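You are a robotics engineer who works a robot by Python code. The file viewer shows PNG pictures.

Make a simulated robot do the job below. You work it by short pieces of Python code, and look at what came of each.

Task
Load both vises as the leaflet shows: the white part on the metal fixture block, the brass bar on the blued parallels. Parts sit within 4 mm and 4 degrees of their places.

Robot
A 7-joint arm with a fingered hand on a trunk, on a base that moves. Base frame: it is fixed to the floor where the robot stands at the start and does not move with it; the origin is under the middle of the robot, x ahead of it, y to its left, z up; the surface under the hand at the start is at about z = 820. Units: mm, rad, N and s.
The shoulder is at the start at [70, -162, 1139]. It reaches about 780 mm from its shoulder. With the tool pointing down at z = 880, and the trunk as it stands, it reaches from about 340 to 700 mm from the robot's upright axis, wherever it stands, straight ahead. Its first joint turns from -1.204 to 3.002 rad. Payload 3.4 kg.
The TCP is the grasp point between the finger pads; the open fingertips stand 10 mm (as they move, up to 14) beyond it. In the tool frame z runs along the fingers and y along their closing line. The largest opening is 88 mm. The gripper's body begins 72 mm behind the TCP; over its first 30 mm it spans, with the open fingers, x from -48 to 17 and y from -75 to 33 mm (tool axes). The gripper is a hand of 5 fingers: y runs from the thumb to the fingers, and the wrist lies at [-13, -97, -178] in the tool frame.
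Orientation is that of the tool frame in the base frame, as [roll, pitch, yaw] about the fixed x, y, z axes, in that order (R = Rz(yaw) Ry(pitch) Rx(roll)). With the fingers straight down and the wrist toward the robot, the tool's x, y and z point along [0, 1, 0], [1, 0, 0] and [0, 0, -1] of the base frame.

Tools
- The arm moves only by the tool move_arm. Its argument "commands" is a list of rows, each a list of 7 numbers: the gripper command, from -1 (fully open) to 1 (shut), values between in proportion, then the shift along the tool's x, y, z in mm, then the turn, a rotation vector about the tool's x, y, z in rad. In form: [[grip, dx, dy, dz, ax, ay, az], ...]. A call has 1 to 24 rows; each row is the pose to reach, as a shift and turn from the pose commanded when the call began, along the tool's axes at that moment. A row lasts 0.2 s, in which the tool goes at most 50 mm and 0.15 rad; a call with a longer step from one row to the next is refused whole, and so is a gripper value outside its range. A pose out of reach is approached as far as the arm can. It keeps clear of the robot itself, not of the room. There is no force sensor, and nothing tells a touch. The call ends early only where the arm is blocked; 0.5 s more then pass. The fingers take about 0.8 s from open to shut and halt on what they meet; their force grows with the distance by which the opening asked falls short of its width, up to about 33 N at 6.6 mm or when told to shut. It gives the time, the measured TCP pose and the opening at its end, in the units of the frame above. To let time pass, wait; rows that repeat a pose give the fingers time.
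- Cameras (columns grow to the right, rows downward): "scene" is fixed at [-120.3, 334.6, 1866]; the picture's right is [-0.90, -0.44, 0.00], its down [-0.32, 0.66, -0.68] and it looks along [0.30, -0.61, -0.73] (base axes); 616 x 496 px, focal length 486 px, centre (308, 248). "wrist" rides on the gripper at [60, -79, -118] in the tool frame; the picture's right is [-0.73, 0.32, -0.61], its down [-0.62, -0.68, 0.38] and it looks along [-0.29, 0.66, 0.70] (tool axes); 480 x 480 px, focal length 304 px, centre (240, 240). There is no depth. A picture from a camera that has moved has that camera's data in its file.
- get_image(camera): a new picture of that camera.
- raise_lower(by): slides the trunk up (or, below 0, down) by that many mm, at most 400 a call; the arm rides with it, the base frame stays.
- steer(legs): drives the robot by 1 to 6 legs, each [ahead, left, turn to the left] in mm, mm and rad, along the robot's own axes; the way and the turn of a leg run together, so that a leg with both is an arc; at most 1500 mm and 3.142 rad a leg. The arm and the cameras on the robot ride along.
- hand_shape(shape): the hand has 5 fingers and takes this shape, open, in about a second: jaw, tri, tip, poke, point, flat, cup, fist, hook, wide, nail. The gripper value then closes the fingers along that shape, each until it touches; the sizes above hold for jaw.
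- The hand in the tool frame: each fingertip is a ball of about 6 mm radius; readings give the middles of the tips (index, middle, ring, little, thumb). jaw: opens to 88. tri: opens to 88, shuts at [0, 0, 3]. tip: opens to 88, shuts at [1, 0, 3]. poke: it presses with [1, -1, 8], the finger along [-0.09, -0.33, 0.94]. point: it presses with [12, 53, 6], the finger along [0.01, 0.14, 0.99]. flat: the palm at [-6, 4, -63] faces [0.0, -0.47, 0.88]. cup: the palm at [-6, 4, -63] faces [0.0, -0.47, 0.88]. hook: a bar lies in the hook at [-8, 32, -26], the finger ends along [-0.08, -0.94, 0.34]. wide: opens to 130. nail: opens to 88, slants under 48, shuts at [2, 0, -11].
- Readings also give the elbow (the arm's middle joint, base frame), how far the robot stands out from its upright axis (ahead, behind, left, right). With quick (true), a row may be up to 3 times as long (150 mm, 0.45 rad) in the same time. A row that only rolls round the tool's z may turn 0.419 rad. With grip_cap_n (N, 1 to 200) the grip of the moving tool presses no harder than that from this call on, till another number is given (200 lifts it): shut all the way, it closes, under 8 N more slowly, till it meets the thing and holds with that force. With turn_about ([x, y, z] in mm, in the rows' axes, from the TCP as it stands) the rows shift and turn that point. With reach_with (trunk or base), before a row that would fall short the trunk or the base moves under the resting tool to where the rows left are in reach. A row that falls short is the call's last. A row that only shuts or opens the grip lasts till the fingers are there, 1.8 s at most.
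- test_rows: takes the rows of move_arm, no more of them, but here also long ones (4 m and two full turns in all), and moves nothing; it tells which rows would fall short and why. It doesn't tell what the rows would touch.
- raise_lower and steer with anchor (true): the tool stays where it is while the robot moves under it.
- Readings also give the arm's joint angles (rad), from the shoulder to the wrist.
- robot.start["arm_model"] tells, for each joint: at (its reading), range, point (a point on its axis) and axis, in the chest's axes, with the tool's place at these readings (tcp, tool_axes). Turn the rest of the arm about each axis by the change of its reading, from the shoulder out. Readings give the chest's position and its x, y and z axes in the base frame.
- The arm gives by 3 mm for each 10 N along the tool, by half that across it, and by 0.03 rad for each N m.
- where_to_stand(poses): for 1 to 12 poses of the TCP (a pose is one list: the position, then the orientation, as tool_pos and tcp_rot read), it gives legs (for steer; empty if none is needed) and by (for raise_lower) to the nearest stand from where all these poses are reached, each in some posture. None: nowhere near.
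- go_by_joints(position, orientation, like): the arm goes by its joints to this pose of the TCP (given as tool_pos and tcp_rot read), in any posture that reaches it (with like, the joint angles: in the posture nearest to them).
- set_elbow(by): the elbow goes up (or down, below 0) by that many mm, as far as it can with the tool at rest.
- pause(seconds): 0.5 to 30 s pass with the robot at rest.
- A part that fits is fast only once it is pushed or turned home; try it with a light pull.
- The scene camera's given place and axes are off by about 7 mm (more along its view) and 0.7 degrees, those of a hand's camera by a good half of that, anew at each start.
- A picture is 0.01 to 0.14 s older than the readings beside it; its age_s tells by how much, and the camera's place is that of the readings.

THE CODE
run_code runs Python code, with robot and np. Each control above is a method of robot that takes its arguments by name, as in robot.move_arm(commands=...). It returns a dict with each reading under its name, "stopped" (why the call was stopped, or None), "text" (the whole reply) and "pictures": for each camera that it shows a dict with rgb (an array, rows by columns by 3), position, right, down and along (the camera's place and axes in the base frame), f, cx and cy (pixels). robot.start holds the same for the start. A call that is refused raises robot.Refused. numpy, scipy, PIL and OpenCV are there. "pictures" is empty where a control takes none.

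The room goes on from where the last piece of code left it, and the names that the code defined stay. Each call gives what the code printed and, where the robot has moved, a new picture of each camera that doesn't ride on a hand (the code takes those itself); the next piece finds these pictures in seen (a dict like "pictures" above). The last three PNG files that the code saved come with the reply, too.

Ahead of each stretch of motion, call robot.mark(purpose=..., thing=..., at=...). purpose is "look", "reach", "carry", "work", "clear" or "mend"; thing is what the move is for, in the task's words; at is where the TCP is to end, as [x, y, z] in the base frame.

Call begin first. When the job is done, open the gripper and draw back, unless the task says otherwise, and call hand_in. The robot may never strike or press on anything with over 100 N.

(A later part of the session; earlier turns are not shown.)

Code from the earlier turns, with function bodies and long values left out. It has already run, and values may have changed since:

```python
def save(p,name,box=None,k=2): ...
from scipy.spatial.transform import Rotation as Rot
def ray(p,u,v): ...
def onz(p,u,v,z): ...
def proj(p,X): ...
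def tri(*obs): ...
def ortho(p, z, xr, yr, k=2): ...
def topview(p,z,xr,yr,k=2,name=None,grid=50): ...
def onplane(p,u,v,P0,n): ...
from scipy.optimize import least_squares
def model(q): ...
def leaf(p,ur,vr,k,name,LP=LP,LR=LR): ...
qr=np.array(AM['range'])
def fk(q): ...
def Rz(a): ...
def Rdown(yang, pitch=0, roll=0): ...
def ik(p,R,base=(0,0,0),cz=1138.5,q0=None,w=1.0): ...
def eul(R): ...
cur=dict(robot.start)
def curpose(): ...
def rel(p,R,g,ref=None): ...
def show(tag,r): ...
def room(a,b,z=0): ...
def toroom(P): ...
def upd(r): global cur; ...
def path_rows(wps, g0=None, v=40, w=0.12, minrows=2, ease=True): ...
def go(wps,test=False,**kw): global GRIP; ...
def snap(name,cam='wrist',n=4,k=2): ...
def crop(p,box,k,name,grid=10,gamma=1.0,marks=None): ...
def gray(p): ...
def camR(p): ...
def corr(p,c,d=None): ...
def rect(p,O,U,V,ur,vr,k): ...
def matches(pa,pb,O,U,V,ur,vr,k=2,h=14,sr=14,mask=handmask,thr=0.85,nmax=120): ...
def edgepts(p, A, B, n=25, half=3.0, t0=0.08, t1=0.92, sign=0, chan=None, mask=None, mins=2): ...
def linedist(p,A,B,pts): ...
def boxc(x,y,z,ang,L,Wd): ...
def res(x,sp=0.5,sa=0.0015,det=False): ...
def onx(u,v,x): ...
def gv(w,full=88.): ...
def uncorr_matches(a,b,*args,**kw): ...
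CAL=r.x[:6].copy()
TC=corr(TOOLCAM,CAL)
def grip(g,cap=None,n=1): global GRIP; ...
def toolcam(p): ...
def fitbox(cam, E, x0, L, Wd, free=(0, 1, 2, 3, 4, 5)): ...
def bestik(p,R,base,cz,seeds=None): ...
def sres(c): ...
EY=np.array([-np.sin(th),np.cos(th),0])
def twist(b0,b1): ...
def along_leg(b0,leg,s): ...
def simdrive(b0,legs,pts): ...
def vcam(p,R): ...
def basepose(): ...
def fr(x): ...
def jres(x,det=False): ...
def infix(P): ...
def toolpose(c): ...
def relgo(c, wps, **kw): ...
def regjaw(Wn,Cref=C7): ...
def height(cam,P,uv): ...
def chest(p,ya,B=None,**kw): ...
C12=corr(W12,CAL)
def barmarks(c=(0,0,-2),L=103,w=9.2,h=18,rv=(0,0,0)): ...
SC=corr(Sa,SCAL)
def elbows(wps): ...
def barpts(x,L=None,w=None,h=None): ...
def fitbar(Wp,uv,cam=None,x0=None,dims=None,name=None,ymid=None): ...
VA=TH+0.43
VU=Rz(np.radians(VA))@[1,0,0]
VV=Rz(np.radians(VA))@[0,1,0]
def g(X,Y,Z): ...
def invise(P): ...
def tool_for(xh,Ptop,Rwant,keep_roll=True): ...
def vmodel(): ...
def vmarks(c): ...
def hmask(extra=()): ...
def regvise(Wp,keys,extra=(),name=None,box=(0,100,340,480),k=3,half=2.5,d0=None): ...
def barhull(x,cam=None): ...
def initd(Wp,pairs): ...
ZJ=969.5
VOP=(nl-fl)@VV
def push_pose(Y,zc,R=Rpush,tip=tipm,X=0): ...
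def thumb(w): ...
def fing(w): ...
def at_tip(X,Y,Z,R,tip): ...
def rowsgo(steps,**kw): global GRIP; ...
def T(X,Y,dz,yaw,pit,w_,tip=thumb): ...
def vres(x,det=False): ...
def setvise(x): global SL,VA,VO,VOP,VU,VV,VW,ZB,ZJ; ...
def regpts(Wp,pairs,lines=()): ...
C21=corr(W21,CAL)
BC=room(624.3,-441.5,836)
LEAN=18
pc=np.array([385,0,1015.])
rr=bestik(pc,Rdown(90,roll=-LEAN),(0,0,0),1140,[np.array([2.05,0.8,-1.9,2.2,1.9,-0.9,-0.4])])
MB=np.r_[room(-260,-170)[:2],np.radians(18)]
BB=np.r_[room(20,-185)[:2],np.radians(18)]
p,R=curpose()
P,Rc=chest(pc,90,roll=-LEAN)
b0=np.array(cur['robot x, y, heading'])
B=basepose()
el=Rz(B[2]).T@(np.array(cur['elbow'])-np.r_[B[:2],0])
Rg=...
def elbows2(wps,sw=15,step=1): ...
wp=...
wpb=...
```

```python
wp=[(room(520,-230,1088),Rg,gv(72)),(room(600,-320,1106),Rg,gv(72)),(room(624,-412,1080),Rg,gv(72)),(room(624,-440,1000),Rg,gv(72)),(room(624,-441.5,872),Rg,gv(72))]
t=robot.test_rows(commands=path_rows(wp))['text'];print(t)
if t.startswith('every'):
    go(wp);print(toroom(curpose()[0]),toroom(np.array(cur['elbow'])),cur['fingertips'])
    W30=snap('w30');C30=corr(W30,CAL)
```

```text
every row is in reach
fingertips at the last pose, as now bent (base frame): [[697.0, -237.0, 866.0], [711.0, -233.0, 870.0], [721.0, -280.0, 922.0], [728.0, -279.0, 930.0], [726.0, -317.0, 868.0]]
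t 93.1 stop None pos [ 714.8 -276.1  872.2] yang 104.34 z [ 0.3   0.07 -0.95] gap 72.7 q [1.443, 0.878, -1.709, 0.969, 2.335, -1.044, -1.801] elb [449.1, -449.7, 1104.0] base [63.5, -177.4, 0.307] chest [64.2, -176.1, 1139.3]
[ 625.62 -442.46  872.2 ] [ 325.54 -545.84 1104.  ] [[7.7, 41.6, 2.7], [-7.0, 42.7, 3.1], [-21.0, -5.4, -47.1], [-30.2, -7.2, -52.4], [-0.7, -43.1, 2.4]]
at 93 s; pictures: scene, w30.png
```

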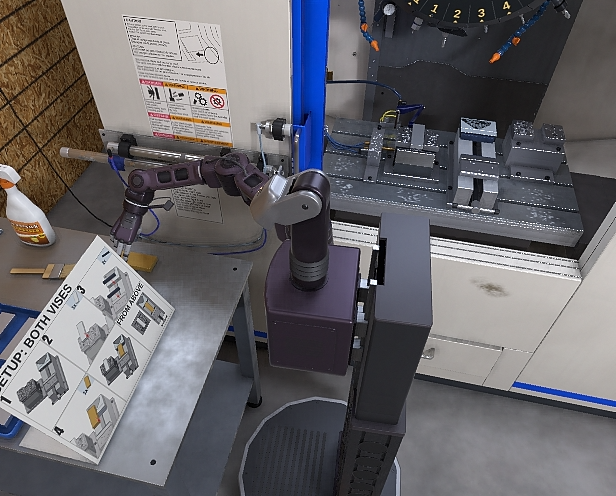

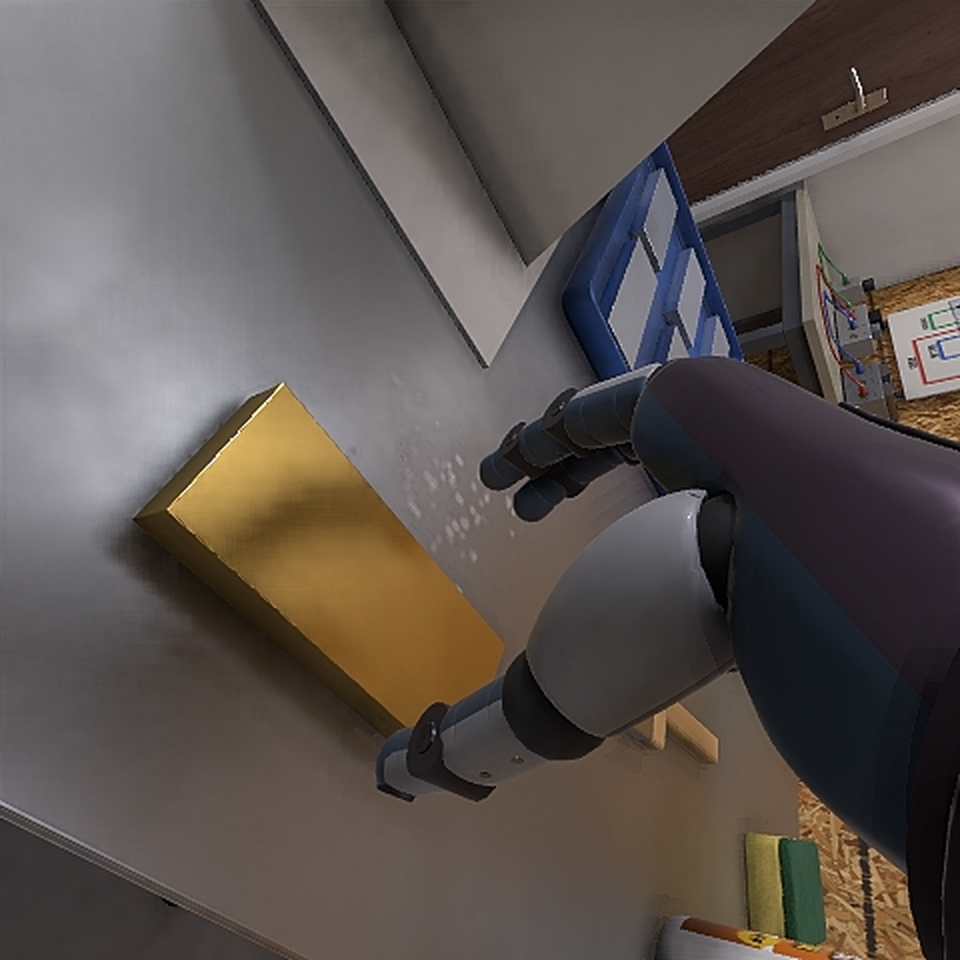

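```python
crop(W30,(55,180,275,385),5.4,'a.png',gamma=0.7)
cc=dict(A=(141,191),D=(83.3,256),B=(252.3,323),Db=(66.5,259.3))
print(tri((C30,*cc['A']),(C21,360,449.5),(C12,355.3,473)),tri((C30,*cc['B']),(C21,398.7,426.3),(C12,398.5,450.7)),sep='\n')
for z in (835,837,839):
    q=np.array([onz(C30,*cc[k],z) for k in 'DAB']);print(z,toroom(q).round(1).tolist(),np.linalg.norm(np.diff(q,axis=0),axis=1),height(C30,q[0],cc['Db']),np.degrees(np.arctan2(*(q[2]-q[1])[1::-1])),np.degrees(np.arctan2(*(q[1]-q[0])[1::-1])))
```

```text
(array([ 647.41, -266.27,  836.86]), [array([1.56, 0.04]), array([-0.16, -0.09]), array([-0.26,  0.54])])
(array([ 766.01, -236.25,  836.42]), [array([0.37, 0.04]), array([-0.02,  0.02]), array([-0.15,  0.03])])
835 [[563.6, -463.8, 835.0], [562.5, -415.7, 835.0], [686.3, -415.4, 835.0]] [ 48.11 123.74] (array([15.25]), array([0.38, 1.34])) 14.299910626206144 105.35867495007284
837 [[563.0, -464.8, 837.0], [562.0, -417.4, 837.0], [683.9, -417.1, 837.0]] [ 47.38 121.88] (array([15.02]), array([0.38, 1.34])) 14.299910626206156 105.35867495007284
839 [[562.5, -465.7, 839.0], [561.5, -419.0, 839.0], [681.5, -418.7, 839.0]] [ 46.66 120.01] (array([14.79]), array([0.38, 1.34])) 14.299910626206158 105.35867495007268
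at 93 s; pictures: a.png
```

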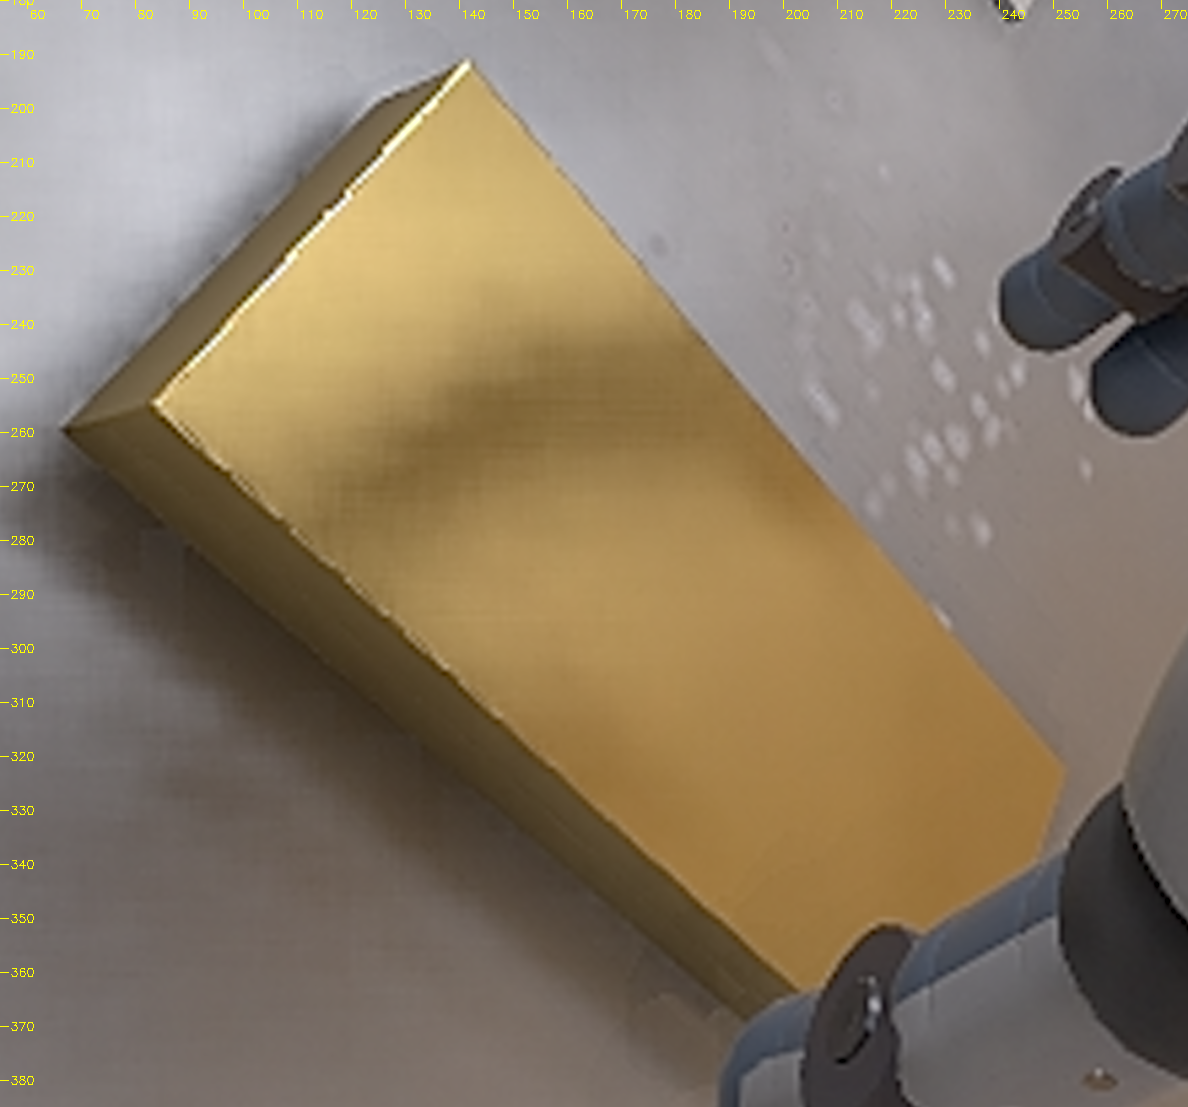

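```python
q=np.array([onz(C30,*uv,837) for uv in ((82.7,255),(141.7,190.7),(252.3,323))]);BCm=(q[0]+q[2])/2;print(toroom(BCm))
Rg=Rdown(104.45,roll=-LEAN)
Pg=np.r_[BCm[:2],830.8]-Rg@np.array([0.2,-0.5,3.3])
relgo(C30,[(Pg+[0,0,12],Rg,gv(68)),(Pg,Rg,gv(64))],v=18)
grip(1.0,200);print(cur['fingertips'])
W31=snap('w31',k=0)
crop(W31,(70,150,330,400),4.5,'a.png',gamma=0.7,marks=[proj(TC,cur['fingertips'][i]) for i in (0,1,4)])
```

```text
[ 623.23 -440.83  837.  ]
t 94.5 stop None pos [ 712.4 -274.5  833.1] yang 104.62 z [ 0.3   0.08 -0.95] gap 63.4 q [1.344, 0.848, -1.669, 0.918, 2.346, -1.009, -1.873] elb [449.8, -444.1, 1084.9] base [63.5, -177.4, 0.307] chest [64.2, -176.1, 1139.3]
t 95.9 stop None pos [ 712.3 -274.9  832.9] yang 104.50 z [ 0.3   0.08 -0.95] gap 41.9 q [1.344, 0.848, -1.669, 0.92, 2.346, -1.007, -1.873] elb [449.8, -444.1, 1084.9] base [63.5, -177.4, 0.307] chest [64.3, -176.0, 1139.3]
[[7.8, 26.4, 4.1], [-7.3, 26.5, 2.9], [-20.4, -6.1, -48.2], [-31.8, -7.6, -53.5], [0.3, -28.3, 1.3]]
at 96 s; pictures: scene, a.png
```

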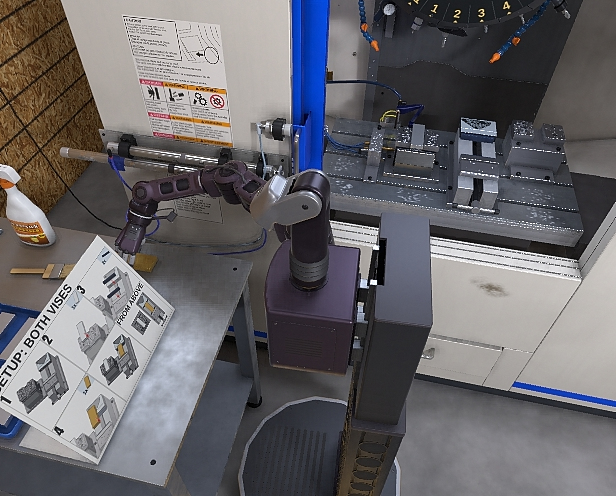

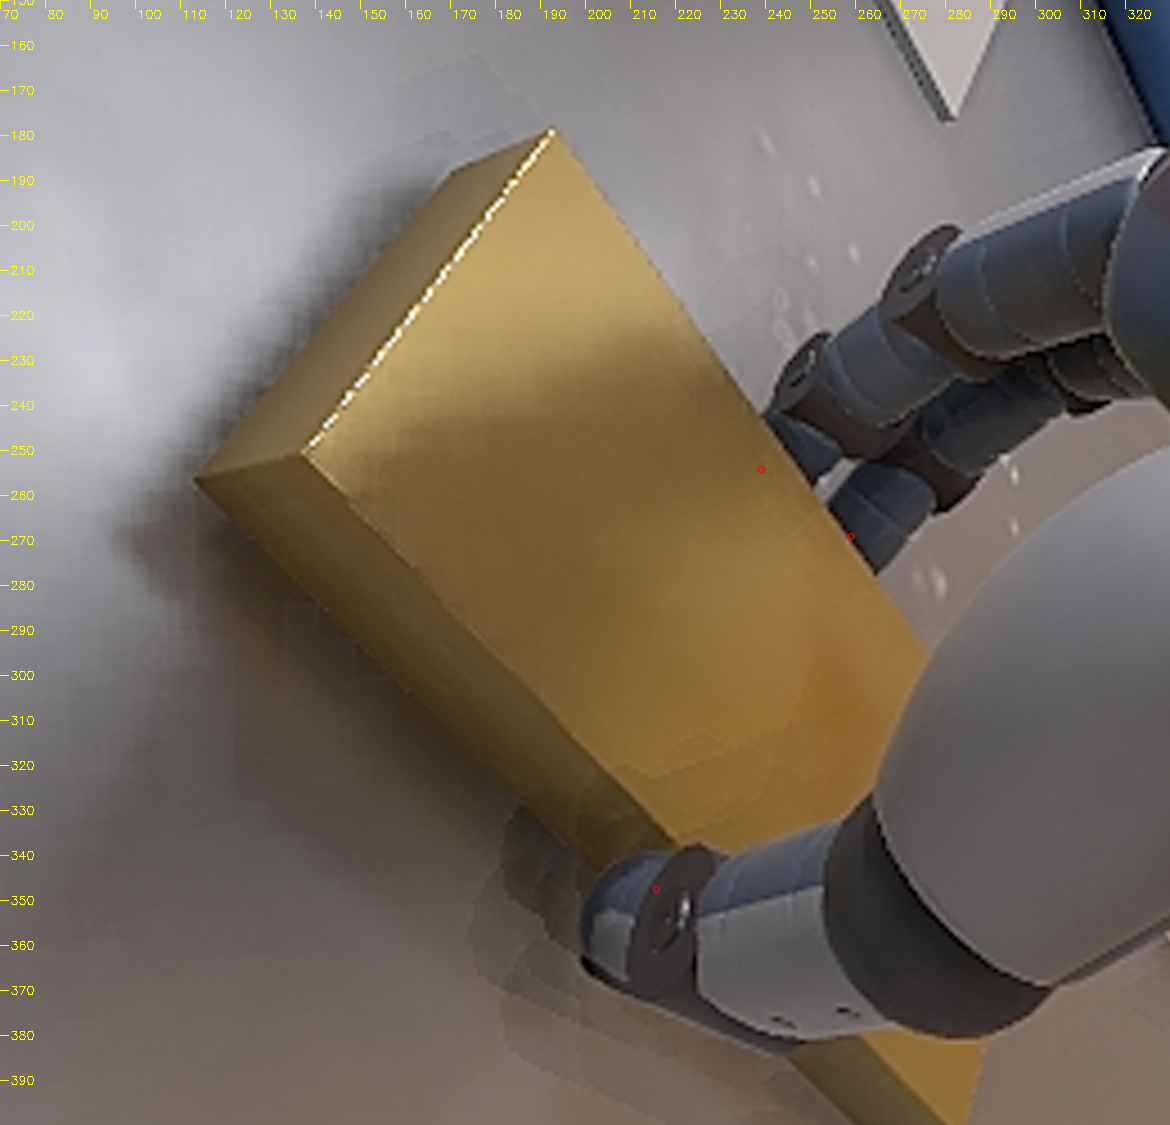

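```python
robot.mark(purpose='carry',thing='brass bar',at=list(g(0,62.4,978)))
p,R=curpose()
go([(p+[0,0,50],R,1)],v=20);print(cur['fingertips'])
W32=snap('w32',k=0)
crop(W32,(70,150,330,420),4.2,'a.png',gamma=0.7,marks=[np.array([(112.7,256.5),(137,250.7),(193,178.3),(276,296)]),np.array([(137,250.7),(221,338)])])
P,Rc=chest([388,0,1075],88,roll=-LEAN)
wp=[(room(624,-440,1010),R,1),(room(624,-415,1095),R,1),(room(590,-310,1115),R,1),(room(500,-215,1105),R,1),(P,Rc,1)]
elbows2(wp,15,2);go(wp,test=True,v=35)
MB2=np.r_[room(-275,-170)[:2],np.radians(18)];VB=np.r_[room(-245,-362)[:2],np.radians(-38)]
b0=np.array(cur['robot x, y, heading']);simdrive(b0,[twist(b0,MB2),twist(MB2,VB)],[[449,24,0],[449,-24,0],[295,-350,0]])
```

```text
t 97.2 stop None pos [ 711.4 -274.8  882.8] yang 104.62 z [ 0.3   0.08 -0.95] gap 31.2 q [1.468, 0.904, -1.702, 1.025, 2.313, -1.045, -1.763] elb [446.3, -460.0, 1113.8] base [63.5, -177.4, 0.307] chest [64.8, -176.8, 1137.5]
[[6.3, 25.8, 3.0], [-9.3, 26.6, 3.0], [-20.9, -4.6, -53.9], [-30.9, -5.0, -58.7], [0.6, -28.9, 3.3]]
[ 623. -440.  902.] [ 1.58  0.9  -1.87  1.04  2.43 -1.03 -1.79] e 0.0 sw 15 elb [ 325. -555. 1133.] wr [ 581. -538. 1075.]
[ 624. -440.  978.] [ 1.8   0.9  -1.98  1.06  2.46 -1.12 -1.7 ] e 0.0 sw 15 elb [ 321. -556. 1176.] wr [ 581. -537. 1151.]
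[ 624. -428. 1052.] [ 1.98  0.85 -2.05  1.04  2.51 -1.22 -1.61] e 0.0 sw 15 elb [ 320. -546. 1215.] wr [ 582. -525. 1225.]
[ 615. -386. 1101.] [ 2.11  0.81 -2.07  1.13  2.51 -1.2  -1.46] e 0.0 sw 15 elb [ 317. -536. 1245.] wr [ 572. -483. 1273.]
[ 592. -315. 1114.] [ 2.16  0.78 -2.03  1.36  2.42 -1.07 -1.22] e 0.0 sw 15 elb [ 316. -528. 1260.] wr [ 549. -412. 1287.]
[ 541. -259. 1110.] [ 2.21  0.8  -2.    1.67  2.28 -0.92 -0.93] e 0.0 sw 15 elb [ 306. -534. 1267.] wr [ 499. -356. 1282.]
[ 487. -208. 1101.] [ 2.2   0.78 -1.92  1.93  2.08 -0.83 -0.59] e 0.0 sw 15 elb [ 308. -529. 1271.] wr [ 445. -305. 1274.]
[ 423. -172. 1080.] [ 2.17  0.76 -1.83  2.19  1.82 -0.78 -0.2 ] e 0.0 sw 15 elb [ 315. -523. 1268.] wr [ 382. -270. 1253.]
18 every row is in reach
fingertips at the last pose, as now bent (base frame): [[423.0, -35.0, 1070.0], [436.0, -31.0, 1075.0], [439.0, -63.0, 1133.0], [446.0, -61.0, 1141.0], [442.0, -86.0, 1072.0]]
0.12 [ -18. -185.] h 18 [[428.0, -134.0], [431.0, -182.0], [297.0, -517.0]]
0.25 [ -55. -183.] h 18 [[392.0, -131.0], [395.0, -179.0], [261.0, -514.0]]
0.38 [ -92. -181.] h 18 [[355.0, -129.0], [358.0, -177.0], [225.0, -512.0]]
0.50 [-128. -179.] h 18 [[318.0, -126.0], [321.0, -174.0], [188.0, -509.0]]
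0.62 [-165. -176.] h 18 [[281.0, -123.0], [285.0, -171.0], [152.0, -507.0]]
0.75 [-202. -174.] h 18 [[245.0, -121.0], [248.0, -169.0], [116.0, -504.0]]
0.88 [-238. -172.] h 18 [[208.0, -118.0], [211.0, -166.0], [79.0, -502.0]]
1.00 [-275. -170.] h 18 [[171.0, -116.0], [175.0, -164.0], [43.0, -499.0]]
0.12 [-261. -191.] h 11 [[189.0, -192.0], [186.0, -240.0], [14.0, -557.0]]
0.25 [-250. -214.] h 4 [[196.0, -269.0], [188.0, -316.0], [-21.0, -610.0]]
0.38 [-241. -238.] h -3 [[195.0, -347.0], [180.0, -393.0], [-63.0, -659.0]]
0.50 [-236. -262.] h -10 [[183.0, -424.0], [164.0, -468.0], [-110.0, -702.0]]
0.62 [-234. -287.] h -17 [[163.0, -499.0], [138.0, -540.0], [-162.0, -740.0]]
0.75 [-234. -313.] h -24 [[134.0, -571.0], [104.0, -609.0], [-219.0, -770.0]]
0.88 [-238. -338.] h -31 [[95.0, -639.0], [61.0, -673.0], [-278.0, -794.0]]
1.00 [-245. -362.] h -38 [[49.0, -702.0], [12.0, -731.0], [-340.0, -810.0]]
at 97 s; pictures: scene, a.png
```

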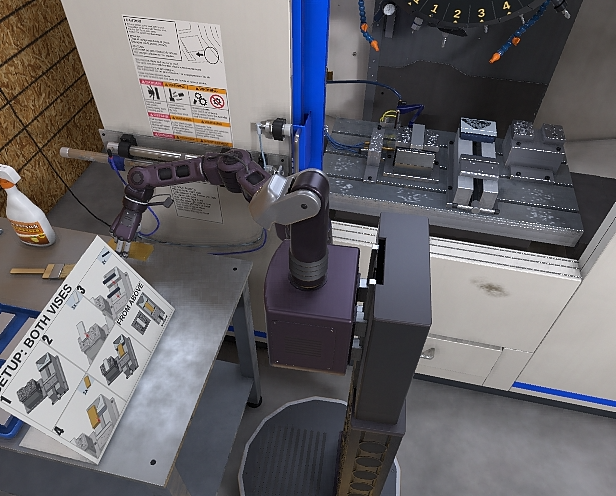

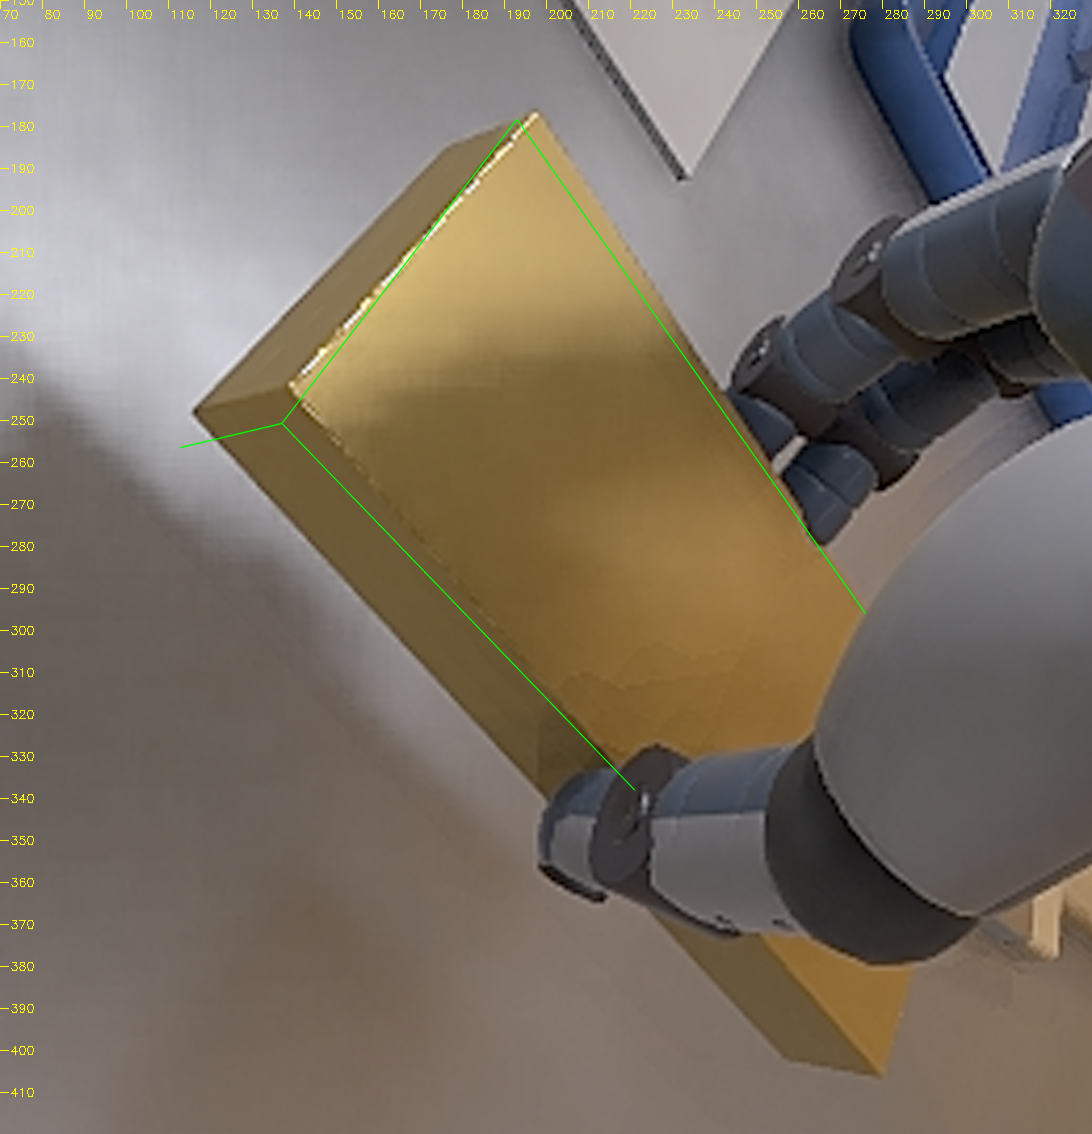

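```python
BL,BW,BH=121.9,47.5,15.0
RB0=Rot.from_euler('y',np.radians(LEAN)).as_matrix()   # bar axes in the tool frame when level
print(Rg@RB0)
def brasspts(x):
    loc=np.array([[BL/2,BW/2,0],[BL/2,-BW/2,0],[BL/2,-BW/2,BH],[-BL/2,-BW/2,0],[-BL/2,-BW/2,BH],[BL/2,BW/2,BH],[-BL/2,BW/2,0]])
    return x[:3]+(RB0@Rot.from_rotvec(x[3:6]).as_matrix()@loc.T).T
def fitbrass(Wp,uv,x0=None,name=None,cam=None):
    cam=cam or TC
    ids=[i for i,u in enumerate(uv) if u is not None];U_=np.array([uv[i] for i in ids])
    r=least_squares(lambda x:(proj(cam,brasspts(x)[ids])-U_).ravel(),np.r_[0,0,-3,0,0,0.] if x0 is None else x0,x_scale='jac');x=r.x
    for it in range(2):
        q=proj(cam,brasspts(x));E=[]
        for i,j,t0,t1 in ((0,6,.03,.33),(2,4,.03,.5),(2,4,.8,.97),(5,2,.1,.9),(1,2,.2,.8),(5,0,.2,.8),(3,4,.2,.8),(3,6,.05,.3)):
            E.append((i,j,edgepts(Wp,q[i],q[j],n=8,half=1.3,t0=t0,t1=t1,mins=2,chan=[0.6,0.1,-0.7]) if (i,j)!=(1,2) else np.zeros((0,2))))
        def fr(x):
            P=brasspts(x);return np.r_[(proj(cam,P[ids])-U_).ravel()/0.7,np.concatenate([linedist(cam,P[i],P[j],e) for i,j,e in E if len(e)])/0.6]
        r=least_squares(fr,x,x_scale='jac',loss='soft_l1');x=r.x
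    print('top centre',x[:3],'rot',np.degrees(x[3:]),'res',(proj(cam,brasspts(x)[ids])-U_).round(1).tolist(),'sd',(np.sqrt(np.diag(np.linalg.inv(r.jac.T@r.jac)))*[1,1,1,57,57,57]))
    if name:
        P=proj(cam,brasspts(x));crop(Wp,(90,160,330,420),4.4,name,gamma=0.7,marks=[P[[6,0,1,3,6]],P[[0,5,2,4,3]],P[[1,2]]]+[e_ for i,j,e in E for e_ in e])
    return x
x31=fitbrass(W31,[(193,178.3),(137,250.7),(112.7,256.5),None,None,(171,188),None],name='a.png')
x32=fitbrass(W32,[(198,176.3),(138.7,241.5),(115.3,248),(280.5,406.5),(257.5,402),(176.5,184.5),None],name='b.png')
W33=snap('w33',k=0);print(np.abs(W33['rgb']-W32['rgb']).mean())
```

```text
[[-0.97 -0.25 -0.  ]
 [-0.25  0.97 -0.  ]
 [-0.    0.   -1.  ]]
top centre [-2.06 -2.09 -2.38] rot [-0.04 -0.14  0.25] res [[0.1, 0.2], [-0.6, 0.2], [0.2, 0.3], [0.3, -0.7]] sd [0.07 0.18 0.21 0.46 0.23 0.14]
top centre [-1.93 -1.33 -1.84] rot [-1.56 -0.09  2.88] res [[0.1, 0.0], [-0.5, 1.0], [0.4, 0.2], [-0.4, 0.4], [0.1, 0.5], [0.2, 0.2]] sd [0.07 0.13 0.19 0.41 0.22 0.13]
3.9077473958333333
at 97 s; pictures: a.png, b.png
```

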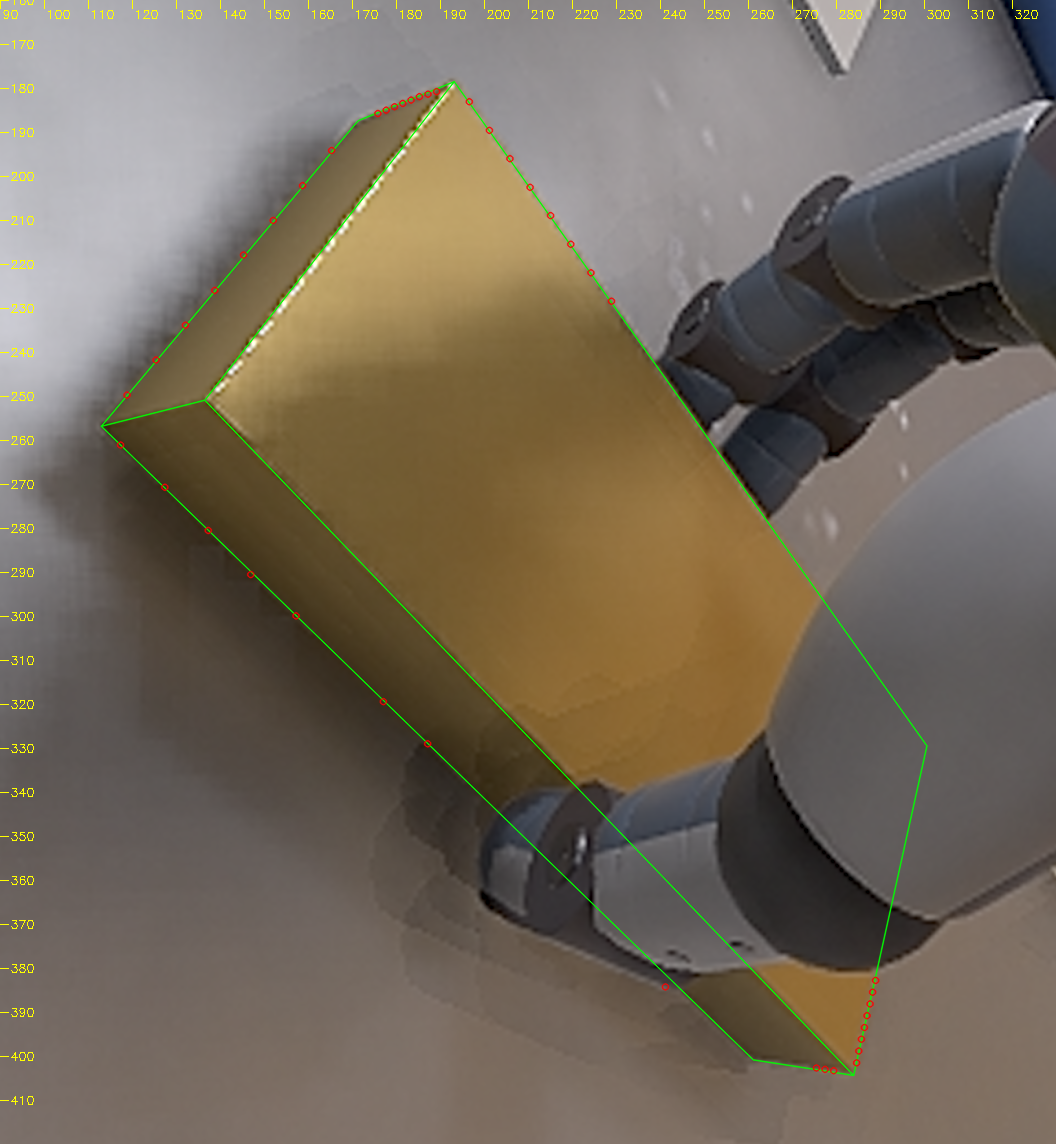

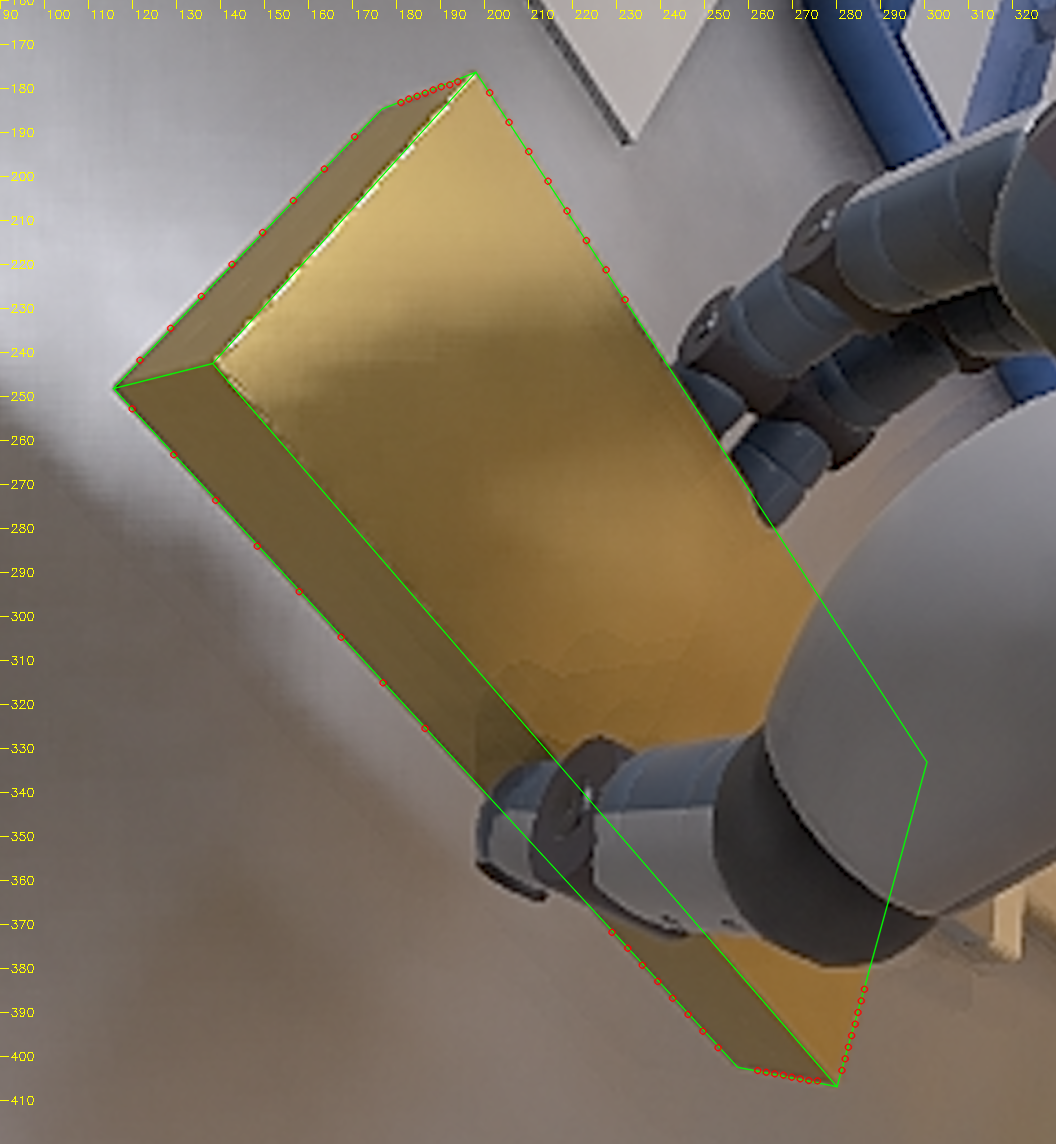

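```python
go(wp,v=32);print(toroom(curpose()[0]),toroom(np.array(cur['elbow'])),cur['fingertips'])
W34=snap('w34',k=0)
q=proj(TC,brasspts(x32))
x34=fitbrass(W34,[tuple(q[i]) for i in range(6)]+[None],x0=x32,name='a.png')
```

```text
t 102.1 stop None pos [ 434.3  -59.1 1075.2] yang 105.72 z [ 0.3   0.08 -0.95] gap 30.3 q [2.197, 0.733, -1.861, 2.25, 1.765, -0.737, -0.101] elb [429.3, -423.2, 1279.3] base [63.5, -177.4, 0.307] chest [62.1, -176.7, 1140.6]
[ 406.68 -163.48 1075.2 ] [ 312.82 -515.31 1279.3 ] [[6.2, 26.0, 2.5], [-7.5, 25.2, 2.0], [-21.5, -3.6, -55.4], [-30.9, -5.0, -58.7], [2.5, -27.5, 3.5]]
top centre [-1.44 -1.77 -1.24] rot [-1.07  0.56  2.77] res [[-1.3, 0.2], [-1.0, 0.5], [-1.5, 0.4], [-2.2, 0.1], [-2.3, 0.2], [-1.6, 0.1]] sd [0.07 0.14 0.21 0.54 0.28 0.15]
at 102 s; pictures: scene, a.png
```

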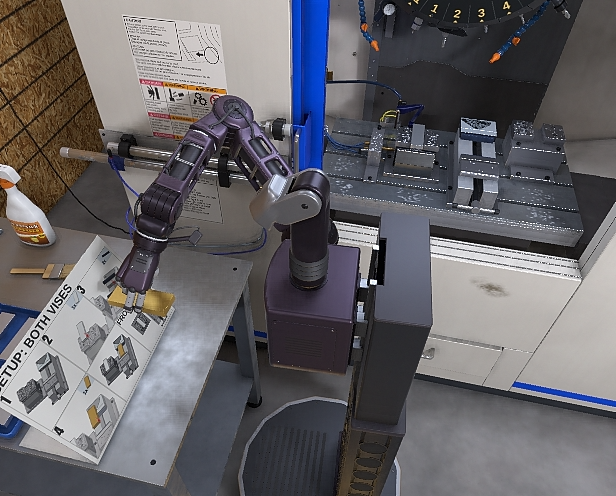

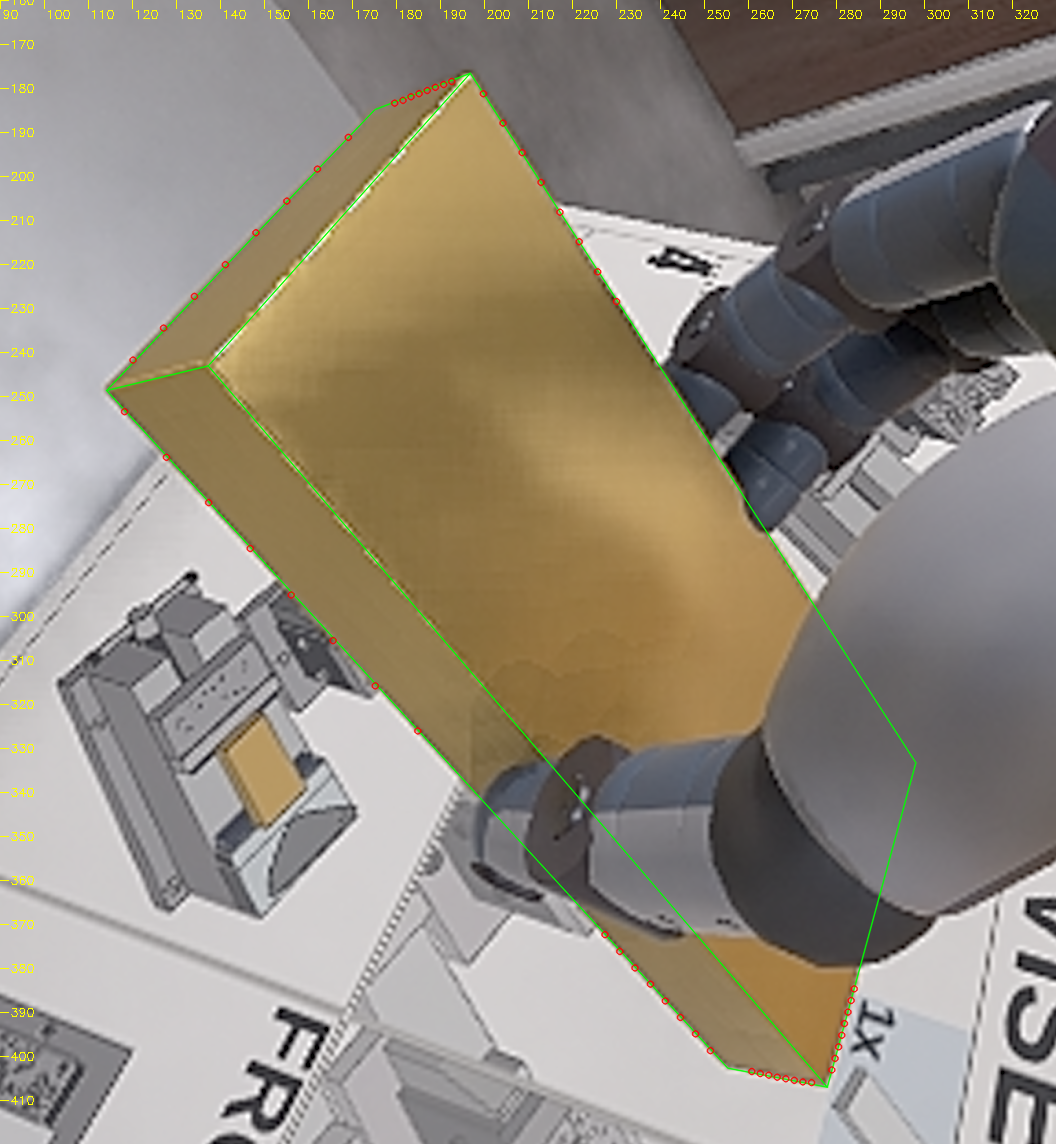

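```python
b0=np.array(cur['robot x, y, heading'])
upd(robot.steer(legs=[twist(b0,MB2),twist(MB2,VB)]));print(toroom(curpose()[0]),toroom(np.array(cur['elbow'])),toroom(np.array(cur['chest position'])))
W35=snap('w35',k=0);q=proj(TC,brasspts(x34))
x35=fitbrass(W35,[tuple(q[i]) for i in range(6)]+[None],x0=x34,name='a.png')
def brass_tool(x,X,Y,Zbot,yaw=0):
    Rb=Rdown(VA+yaw);R=Rb@(RB0@Rot.from_rotvec(x[3:]).as_matrix()).T
    return g(X,Y,Zbot+BH)-R@x[:3],R
P,R=brass_tool(x35,0,VOP/2,ZJ+9);print(invise(P))
wp=[(room(-220,-900,1040),Rdown(25,roll=-LEAN),1),(P+[0,0,18]+VV*12,R,1),(P,R,1)]
elbows2(wp,15);go(wp+[(P-[0,0,15],R,1)],test=True,v=32)
```

```text
t 107.0 stop None pos [ 157.5 -648.3 1076.3] yang 50.69 z [ 0.24 -0.2  -0.95] gap 29.4 q [2.197, 0.733, -1.861, 2.25, 1.765, -0.737, -0.103] elb [-142.5, -855.6, 1279.3] base [-150.0, -407.7, -0.656] chest [-149.7, -411.7, 1140.9]
[  -5.76 -667.13 1076.3 ] [-347.34 -794.8  1279.3 ] [-245.8  -362.61 1140.9 ]
top centre [-1.56 -1.39 -0.54] rot [0.02 1.08 1.2 ] res [[-2.4, 1.2], [0.3, 4.2], [-0.5, 4.1], [0.6, -3.1], [0.6, -2.5], [-2.8, 1.2]] sd [0.08 0.23 0.26 0.46 0.25 0.24]
[  1.36  63.75 993.97]
[ -18. -681. 1074.] [ 2.18  0.8  -1.86  2.27  1.76 -0.76 -0.13] e 0.0 sw 15 elb [-366. -797. 1269.] wr [-122. -701. 1247.]
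[ -43. -708. 1070.] [ 2.26  0.91 -1.97  2.28  1.8  -0.74 -0.21] e 0.0 sw 15 elb [-401. -791. 1267.] wr [-148. -722. 1243.]
[ -68. -735. 1066.] [ 2.36  1.   -2.11  2.28  1.85 -0.73 -0.31] e 0.0 sw 15 elb [-433. -781. 1265.] wr [-174. -744. 1239.]
[ -93. -762. 1061.] [ 2.48  1.07 -2.28  2.27  1.9  -0.72 -0.42] e 0.0 sw 15 elb [-460. -770. 1262.] wr [-199. -766. 1234.]
[-118. -790. 1057.] [ 2.62  1.13 -2.46  2.24  1.96 -0.72 -0.53] e 0.0 sw 15 elb [-484. -758. 1258.] wr [-224. -788. 1230.]
[-143. -817. 1053.] [ 2.7   1.21 -2.57  2.19  1.98 -0.76 -0.61] e 0.0 sw 12 elb [-504. -751. 1243.] wr [-249. -809. 1226.]
[-168. -844. 1049.] [ 2.72  1.32 -2.57  2.13  1.95 -0.86 -0.67] e 0.0 sw 6 elb [-522. -747. 1216.] wr [-274. -831. 1222.]
[-193. -871. 1045.] [ 2.73  1.4  -2.57  2.05  1.93 -0.94 -0.72] e 0.1 sw 2 elb [-535. -742. 1194.] wr [-298. -853. 1217.]
[-218. -898. 1040.] [ 2.74  1.47 -2.57  1.97  1.92 -1.01 -0.79] e 0.1 sw -2 elb [-543. -738. 1176.] wr [-322. -875. 1213.]
[-241. -927. 1033.] [ 2.73  1.5  -2.57  1.87  1.92 -1.04 -0.87] e 0.1 sw -4 elb [-546. -736. 1167.] wr [-343. -898. 1206.]
[-263. -956. 1026.] [ 2.7   1.51 -2.57  1.75  1.95 -1.04 -0.96] e 0.1 sw -3 elb [-547. -736. 1163.] wr [-364. -922. 1199.]
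[-286. -985. 1019.] [ 2.66  1.49 -2.57  1.62  2.   -1.03 -1.06] e 0.1 sw -1 elb [-544. -738. 1166.] wr [-385. -945. 1191.]
[ -306. -1013.  1009.] [ 2.58  1.45 -2.57  1.48  2.08 -1.   -1.18] e 0.1 sw 3 elb [-538. -743. 1172.] wr [-404. -969. 1182.]
[ -306. -1023.   994.] [ 2.49  1.42 -2.57  1.43  2.16 -0.94 -1.26] e 0.0 sw 8 elb [-531. -749. 1177.] wr [-404. -979. 1166.]
17 every row is in reach
fingertips at the last pose, as now bent (base frame): [[-23.0, -1056.0, 972.0], [-20.0, -1068.0, 977.0], [-50.0, -1070.0, 1037.0], [-49.0, -1079.0, 1044.0], [-74.0, -1075.0, 975.0]]
at 107 s; pictures: scene, a.png
```

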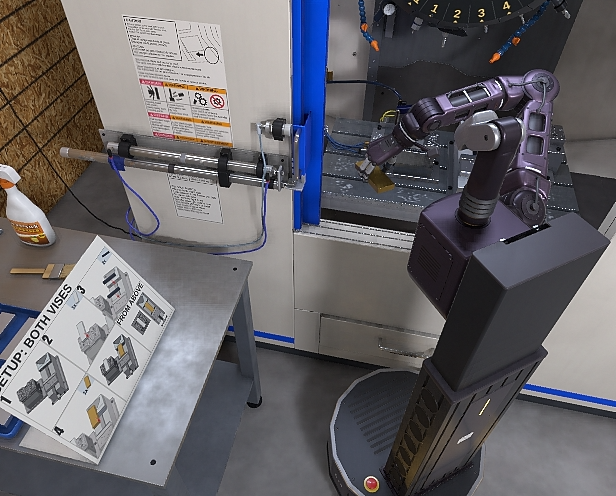

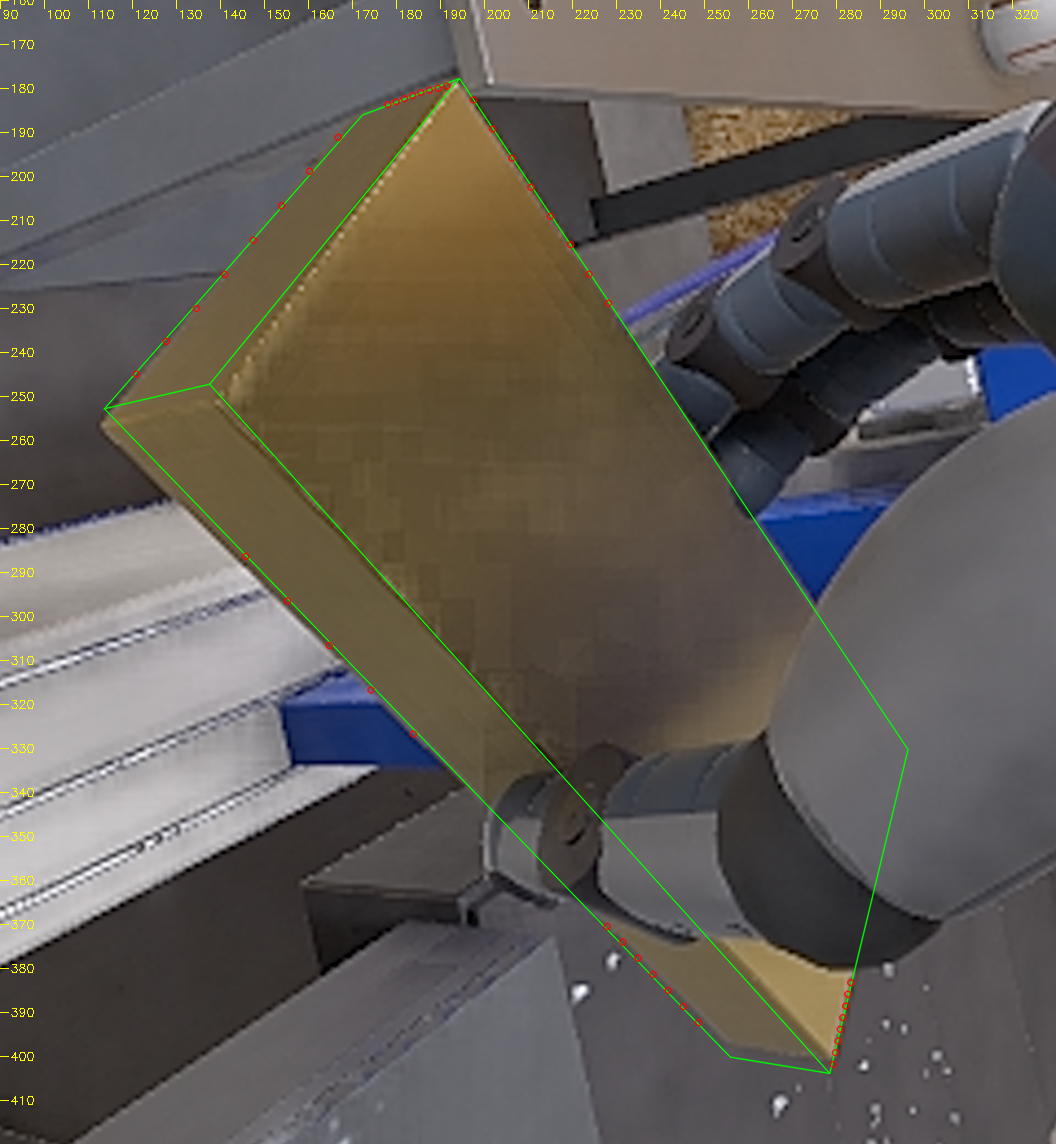

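```python
x35=fitbrass(W35,[(194.3,178),(137.5,250.5),(112.7,256.3),(279.5,401.5),(256,398),(171.5,187),None],x0=x34)
P,R=brass_tool(x35,0,VOP/2,ZJ+7);print(invise(P))
wp=[(room(-140,-890,1040),Rdown(26,roll=-LEAN),1),(P+[0,0,20]+VV*25+VU*35,R,1),(P,R,1)]
q=np.array(cur['joint angles']);elbows(wp)
t=robot.test_rows(commands=path_rows(wp,v=36))['text'];print(t)
if t.startswith('every'):
    go(wp,v=36);print(invise(curpose()[0]),toroom(np.array(cur['elbow'])),cur['fingertips'])
    W36=snap('w36');C36=corr(W36,CAL)
    crop(W36,(30,150,330,450),3.8,'a.png',gamma=0.6,marks=vmarks(C36))
```

```text
top centre [-1.64 -1.52 -0.86] rot [-0.34  1.64 -0.39] res [[-0.8, 0.0], [-0.2, 1.2], [0.3, 0.3], [-0.5, -0.1], [0.5, -0.5], [-0.4, -0.9]] sd [0.07 0.14 0.2  0.38 0.18 0.12]
[  1.52  63.66 991.61]
[ -34. -714. 1069.] m 0.26 e 0.0 elb [-388. -810. 1223.] wr [-139. -727. 1242.]
[ -72. -777. 1058.] m 0.32 e 0.0 elb [-437. -802. 1194.] wr [-178. -778. 1231.]
[-110. -840. 1048.] m 0.39 e 0.0 elb [-471. -790. 1175.] wr [-215. -828. 1221.]
[-152. -900. 1037.] m 0.37 e 0.0 elb [-494. -778. 1161.] wr [-255. -875. 1210.]
[-208. -946. 1025.] m 0.36 e 0.0 elb [-519. -761. 1150.] wr [-308. -910. 1198.]
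[-265. -993. 1013.] m 0.36 e 0.0 elb [-532. -751. 1145.] wr [-361. -946. 1185.]
[ -306. -1023.   992.] m 0.37 e 0.0 elb [-534. -749. 1140.] wr [-402. -975. 1164.]
every row is in reach
fingertips at the last pose, as now bent (base frame): [[-23.0, -1056.0, 984.0], [-20.0, -1069.0, 989.0], [-50.0, -1070.0, 1050.0], [-49.0, -1078.0, 1057.0], [-74.0, -1074.0, 988.0]]
t 110.5 stop None pos [  -48.3 -1066.9   989.5] yang 13.94 z [ 0.08 -0.32 -0.94] gap 29.5 q [2.005, 1.484, -1.96, 1.471, 1.981, -1.0, -1.134] elb [-340.8, -855.6, 1148.9] base [-150.0, -407.7, -0.656] chest [-152.7, -414.0, 1139.1]
[ -0.03  64.07 989.5 ] [-539.62 -746.33 1148.9 ] [[6.0, 25.6, 4.5], [-8.6, 26.3, 4.8], [-21.5, -3.6, -55.4], [-30.9, -5.0, -58.7], [-1.6, -28.1, 2.9]]
at 111 s; pictures: scene, w36.png, a.png
```

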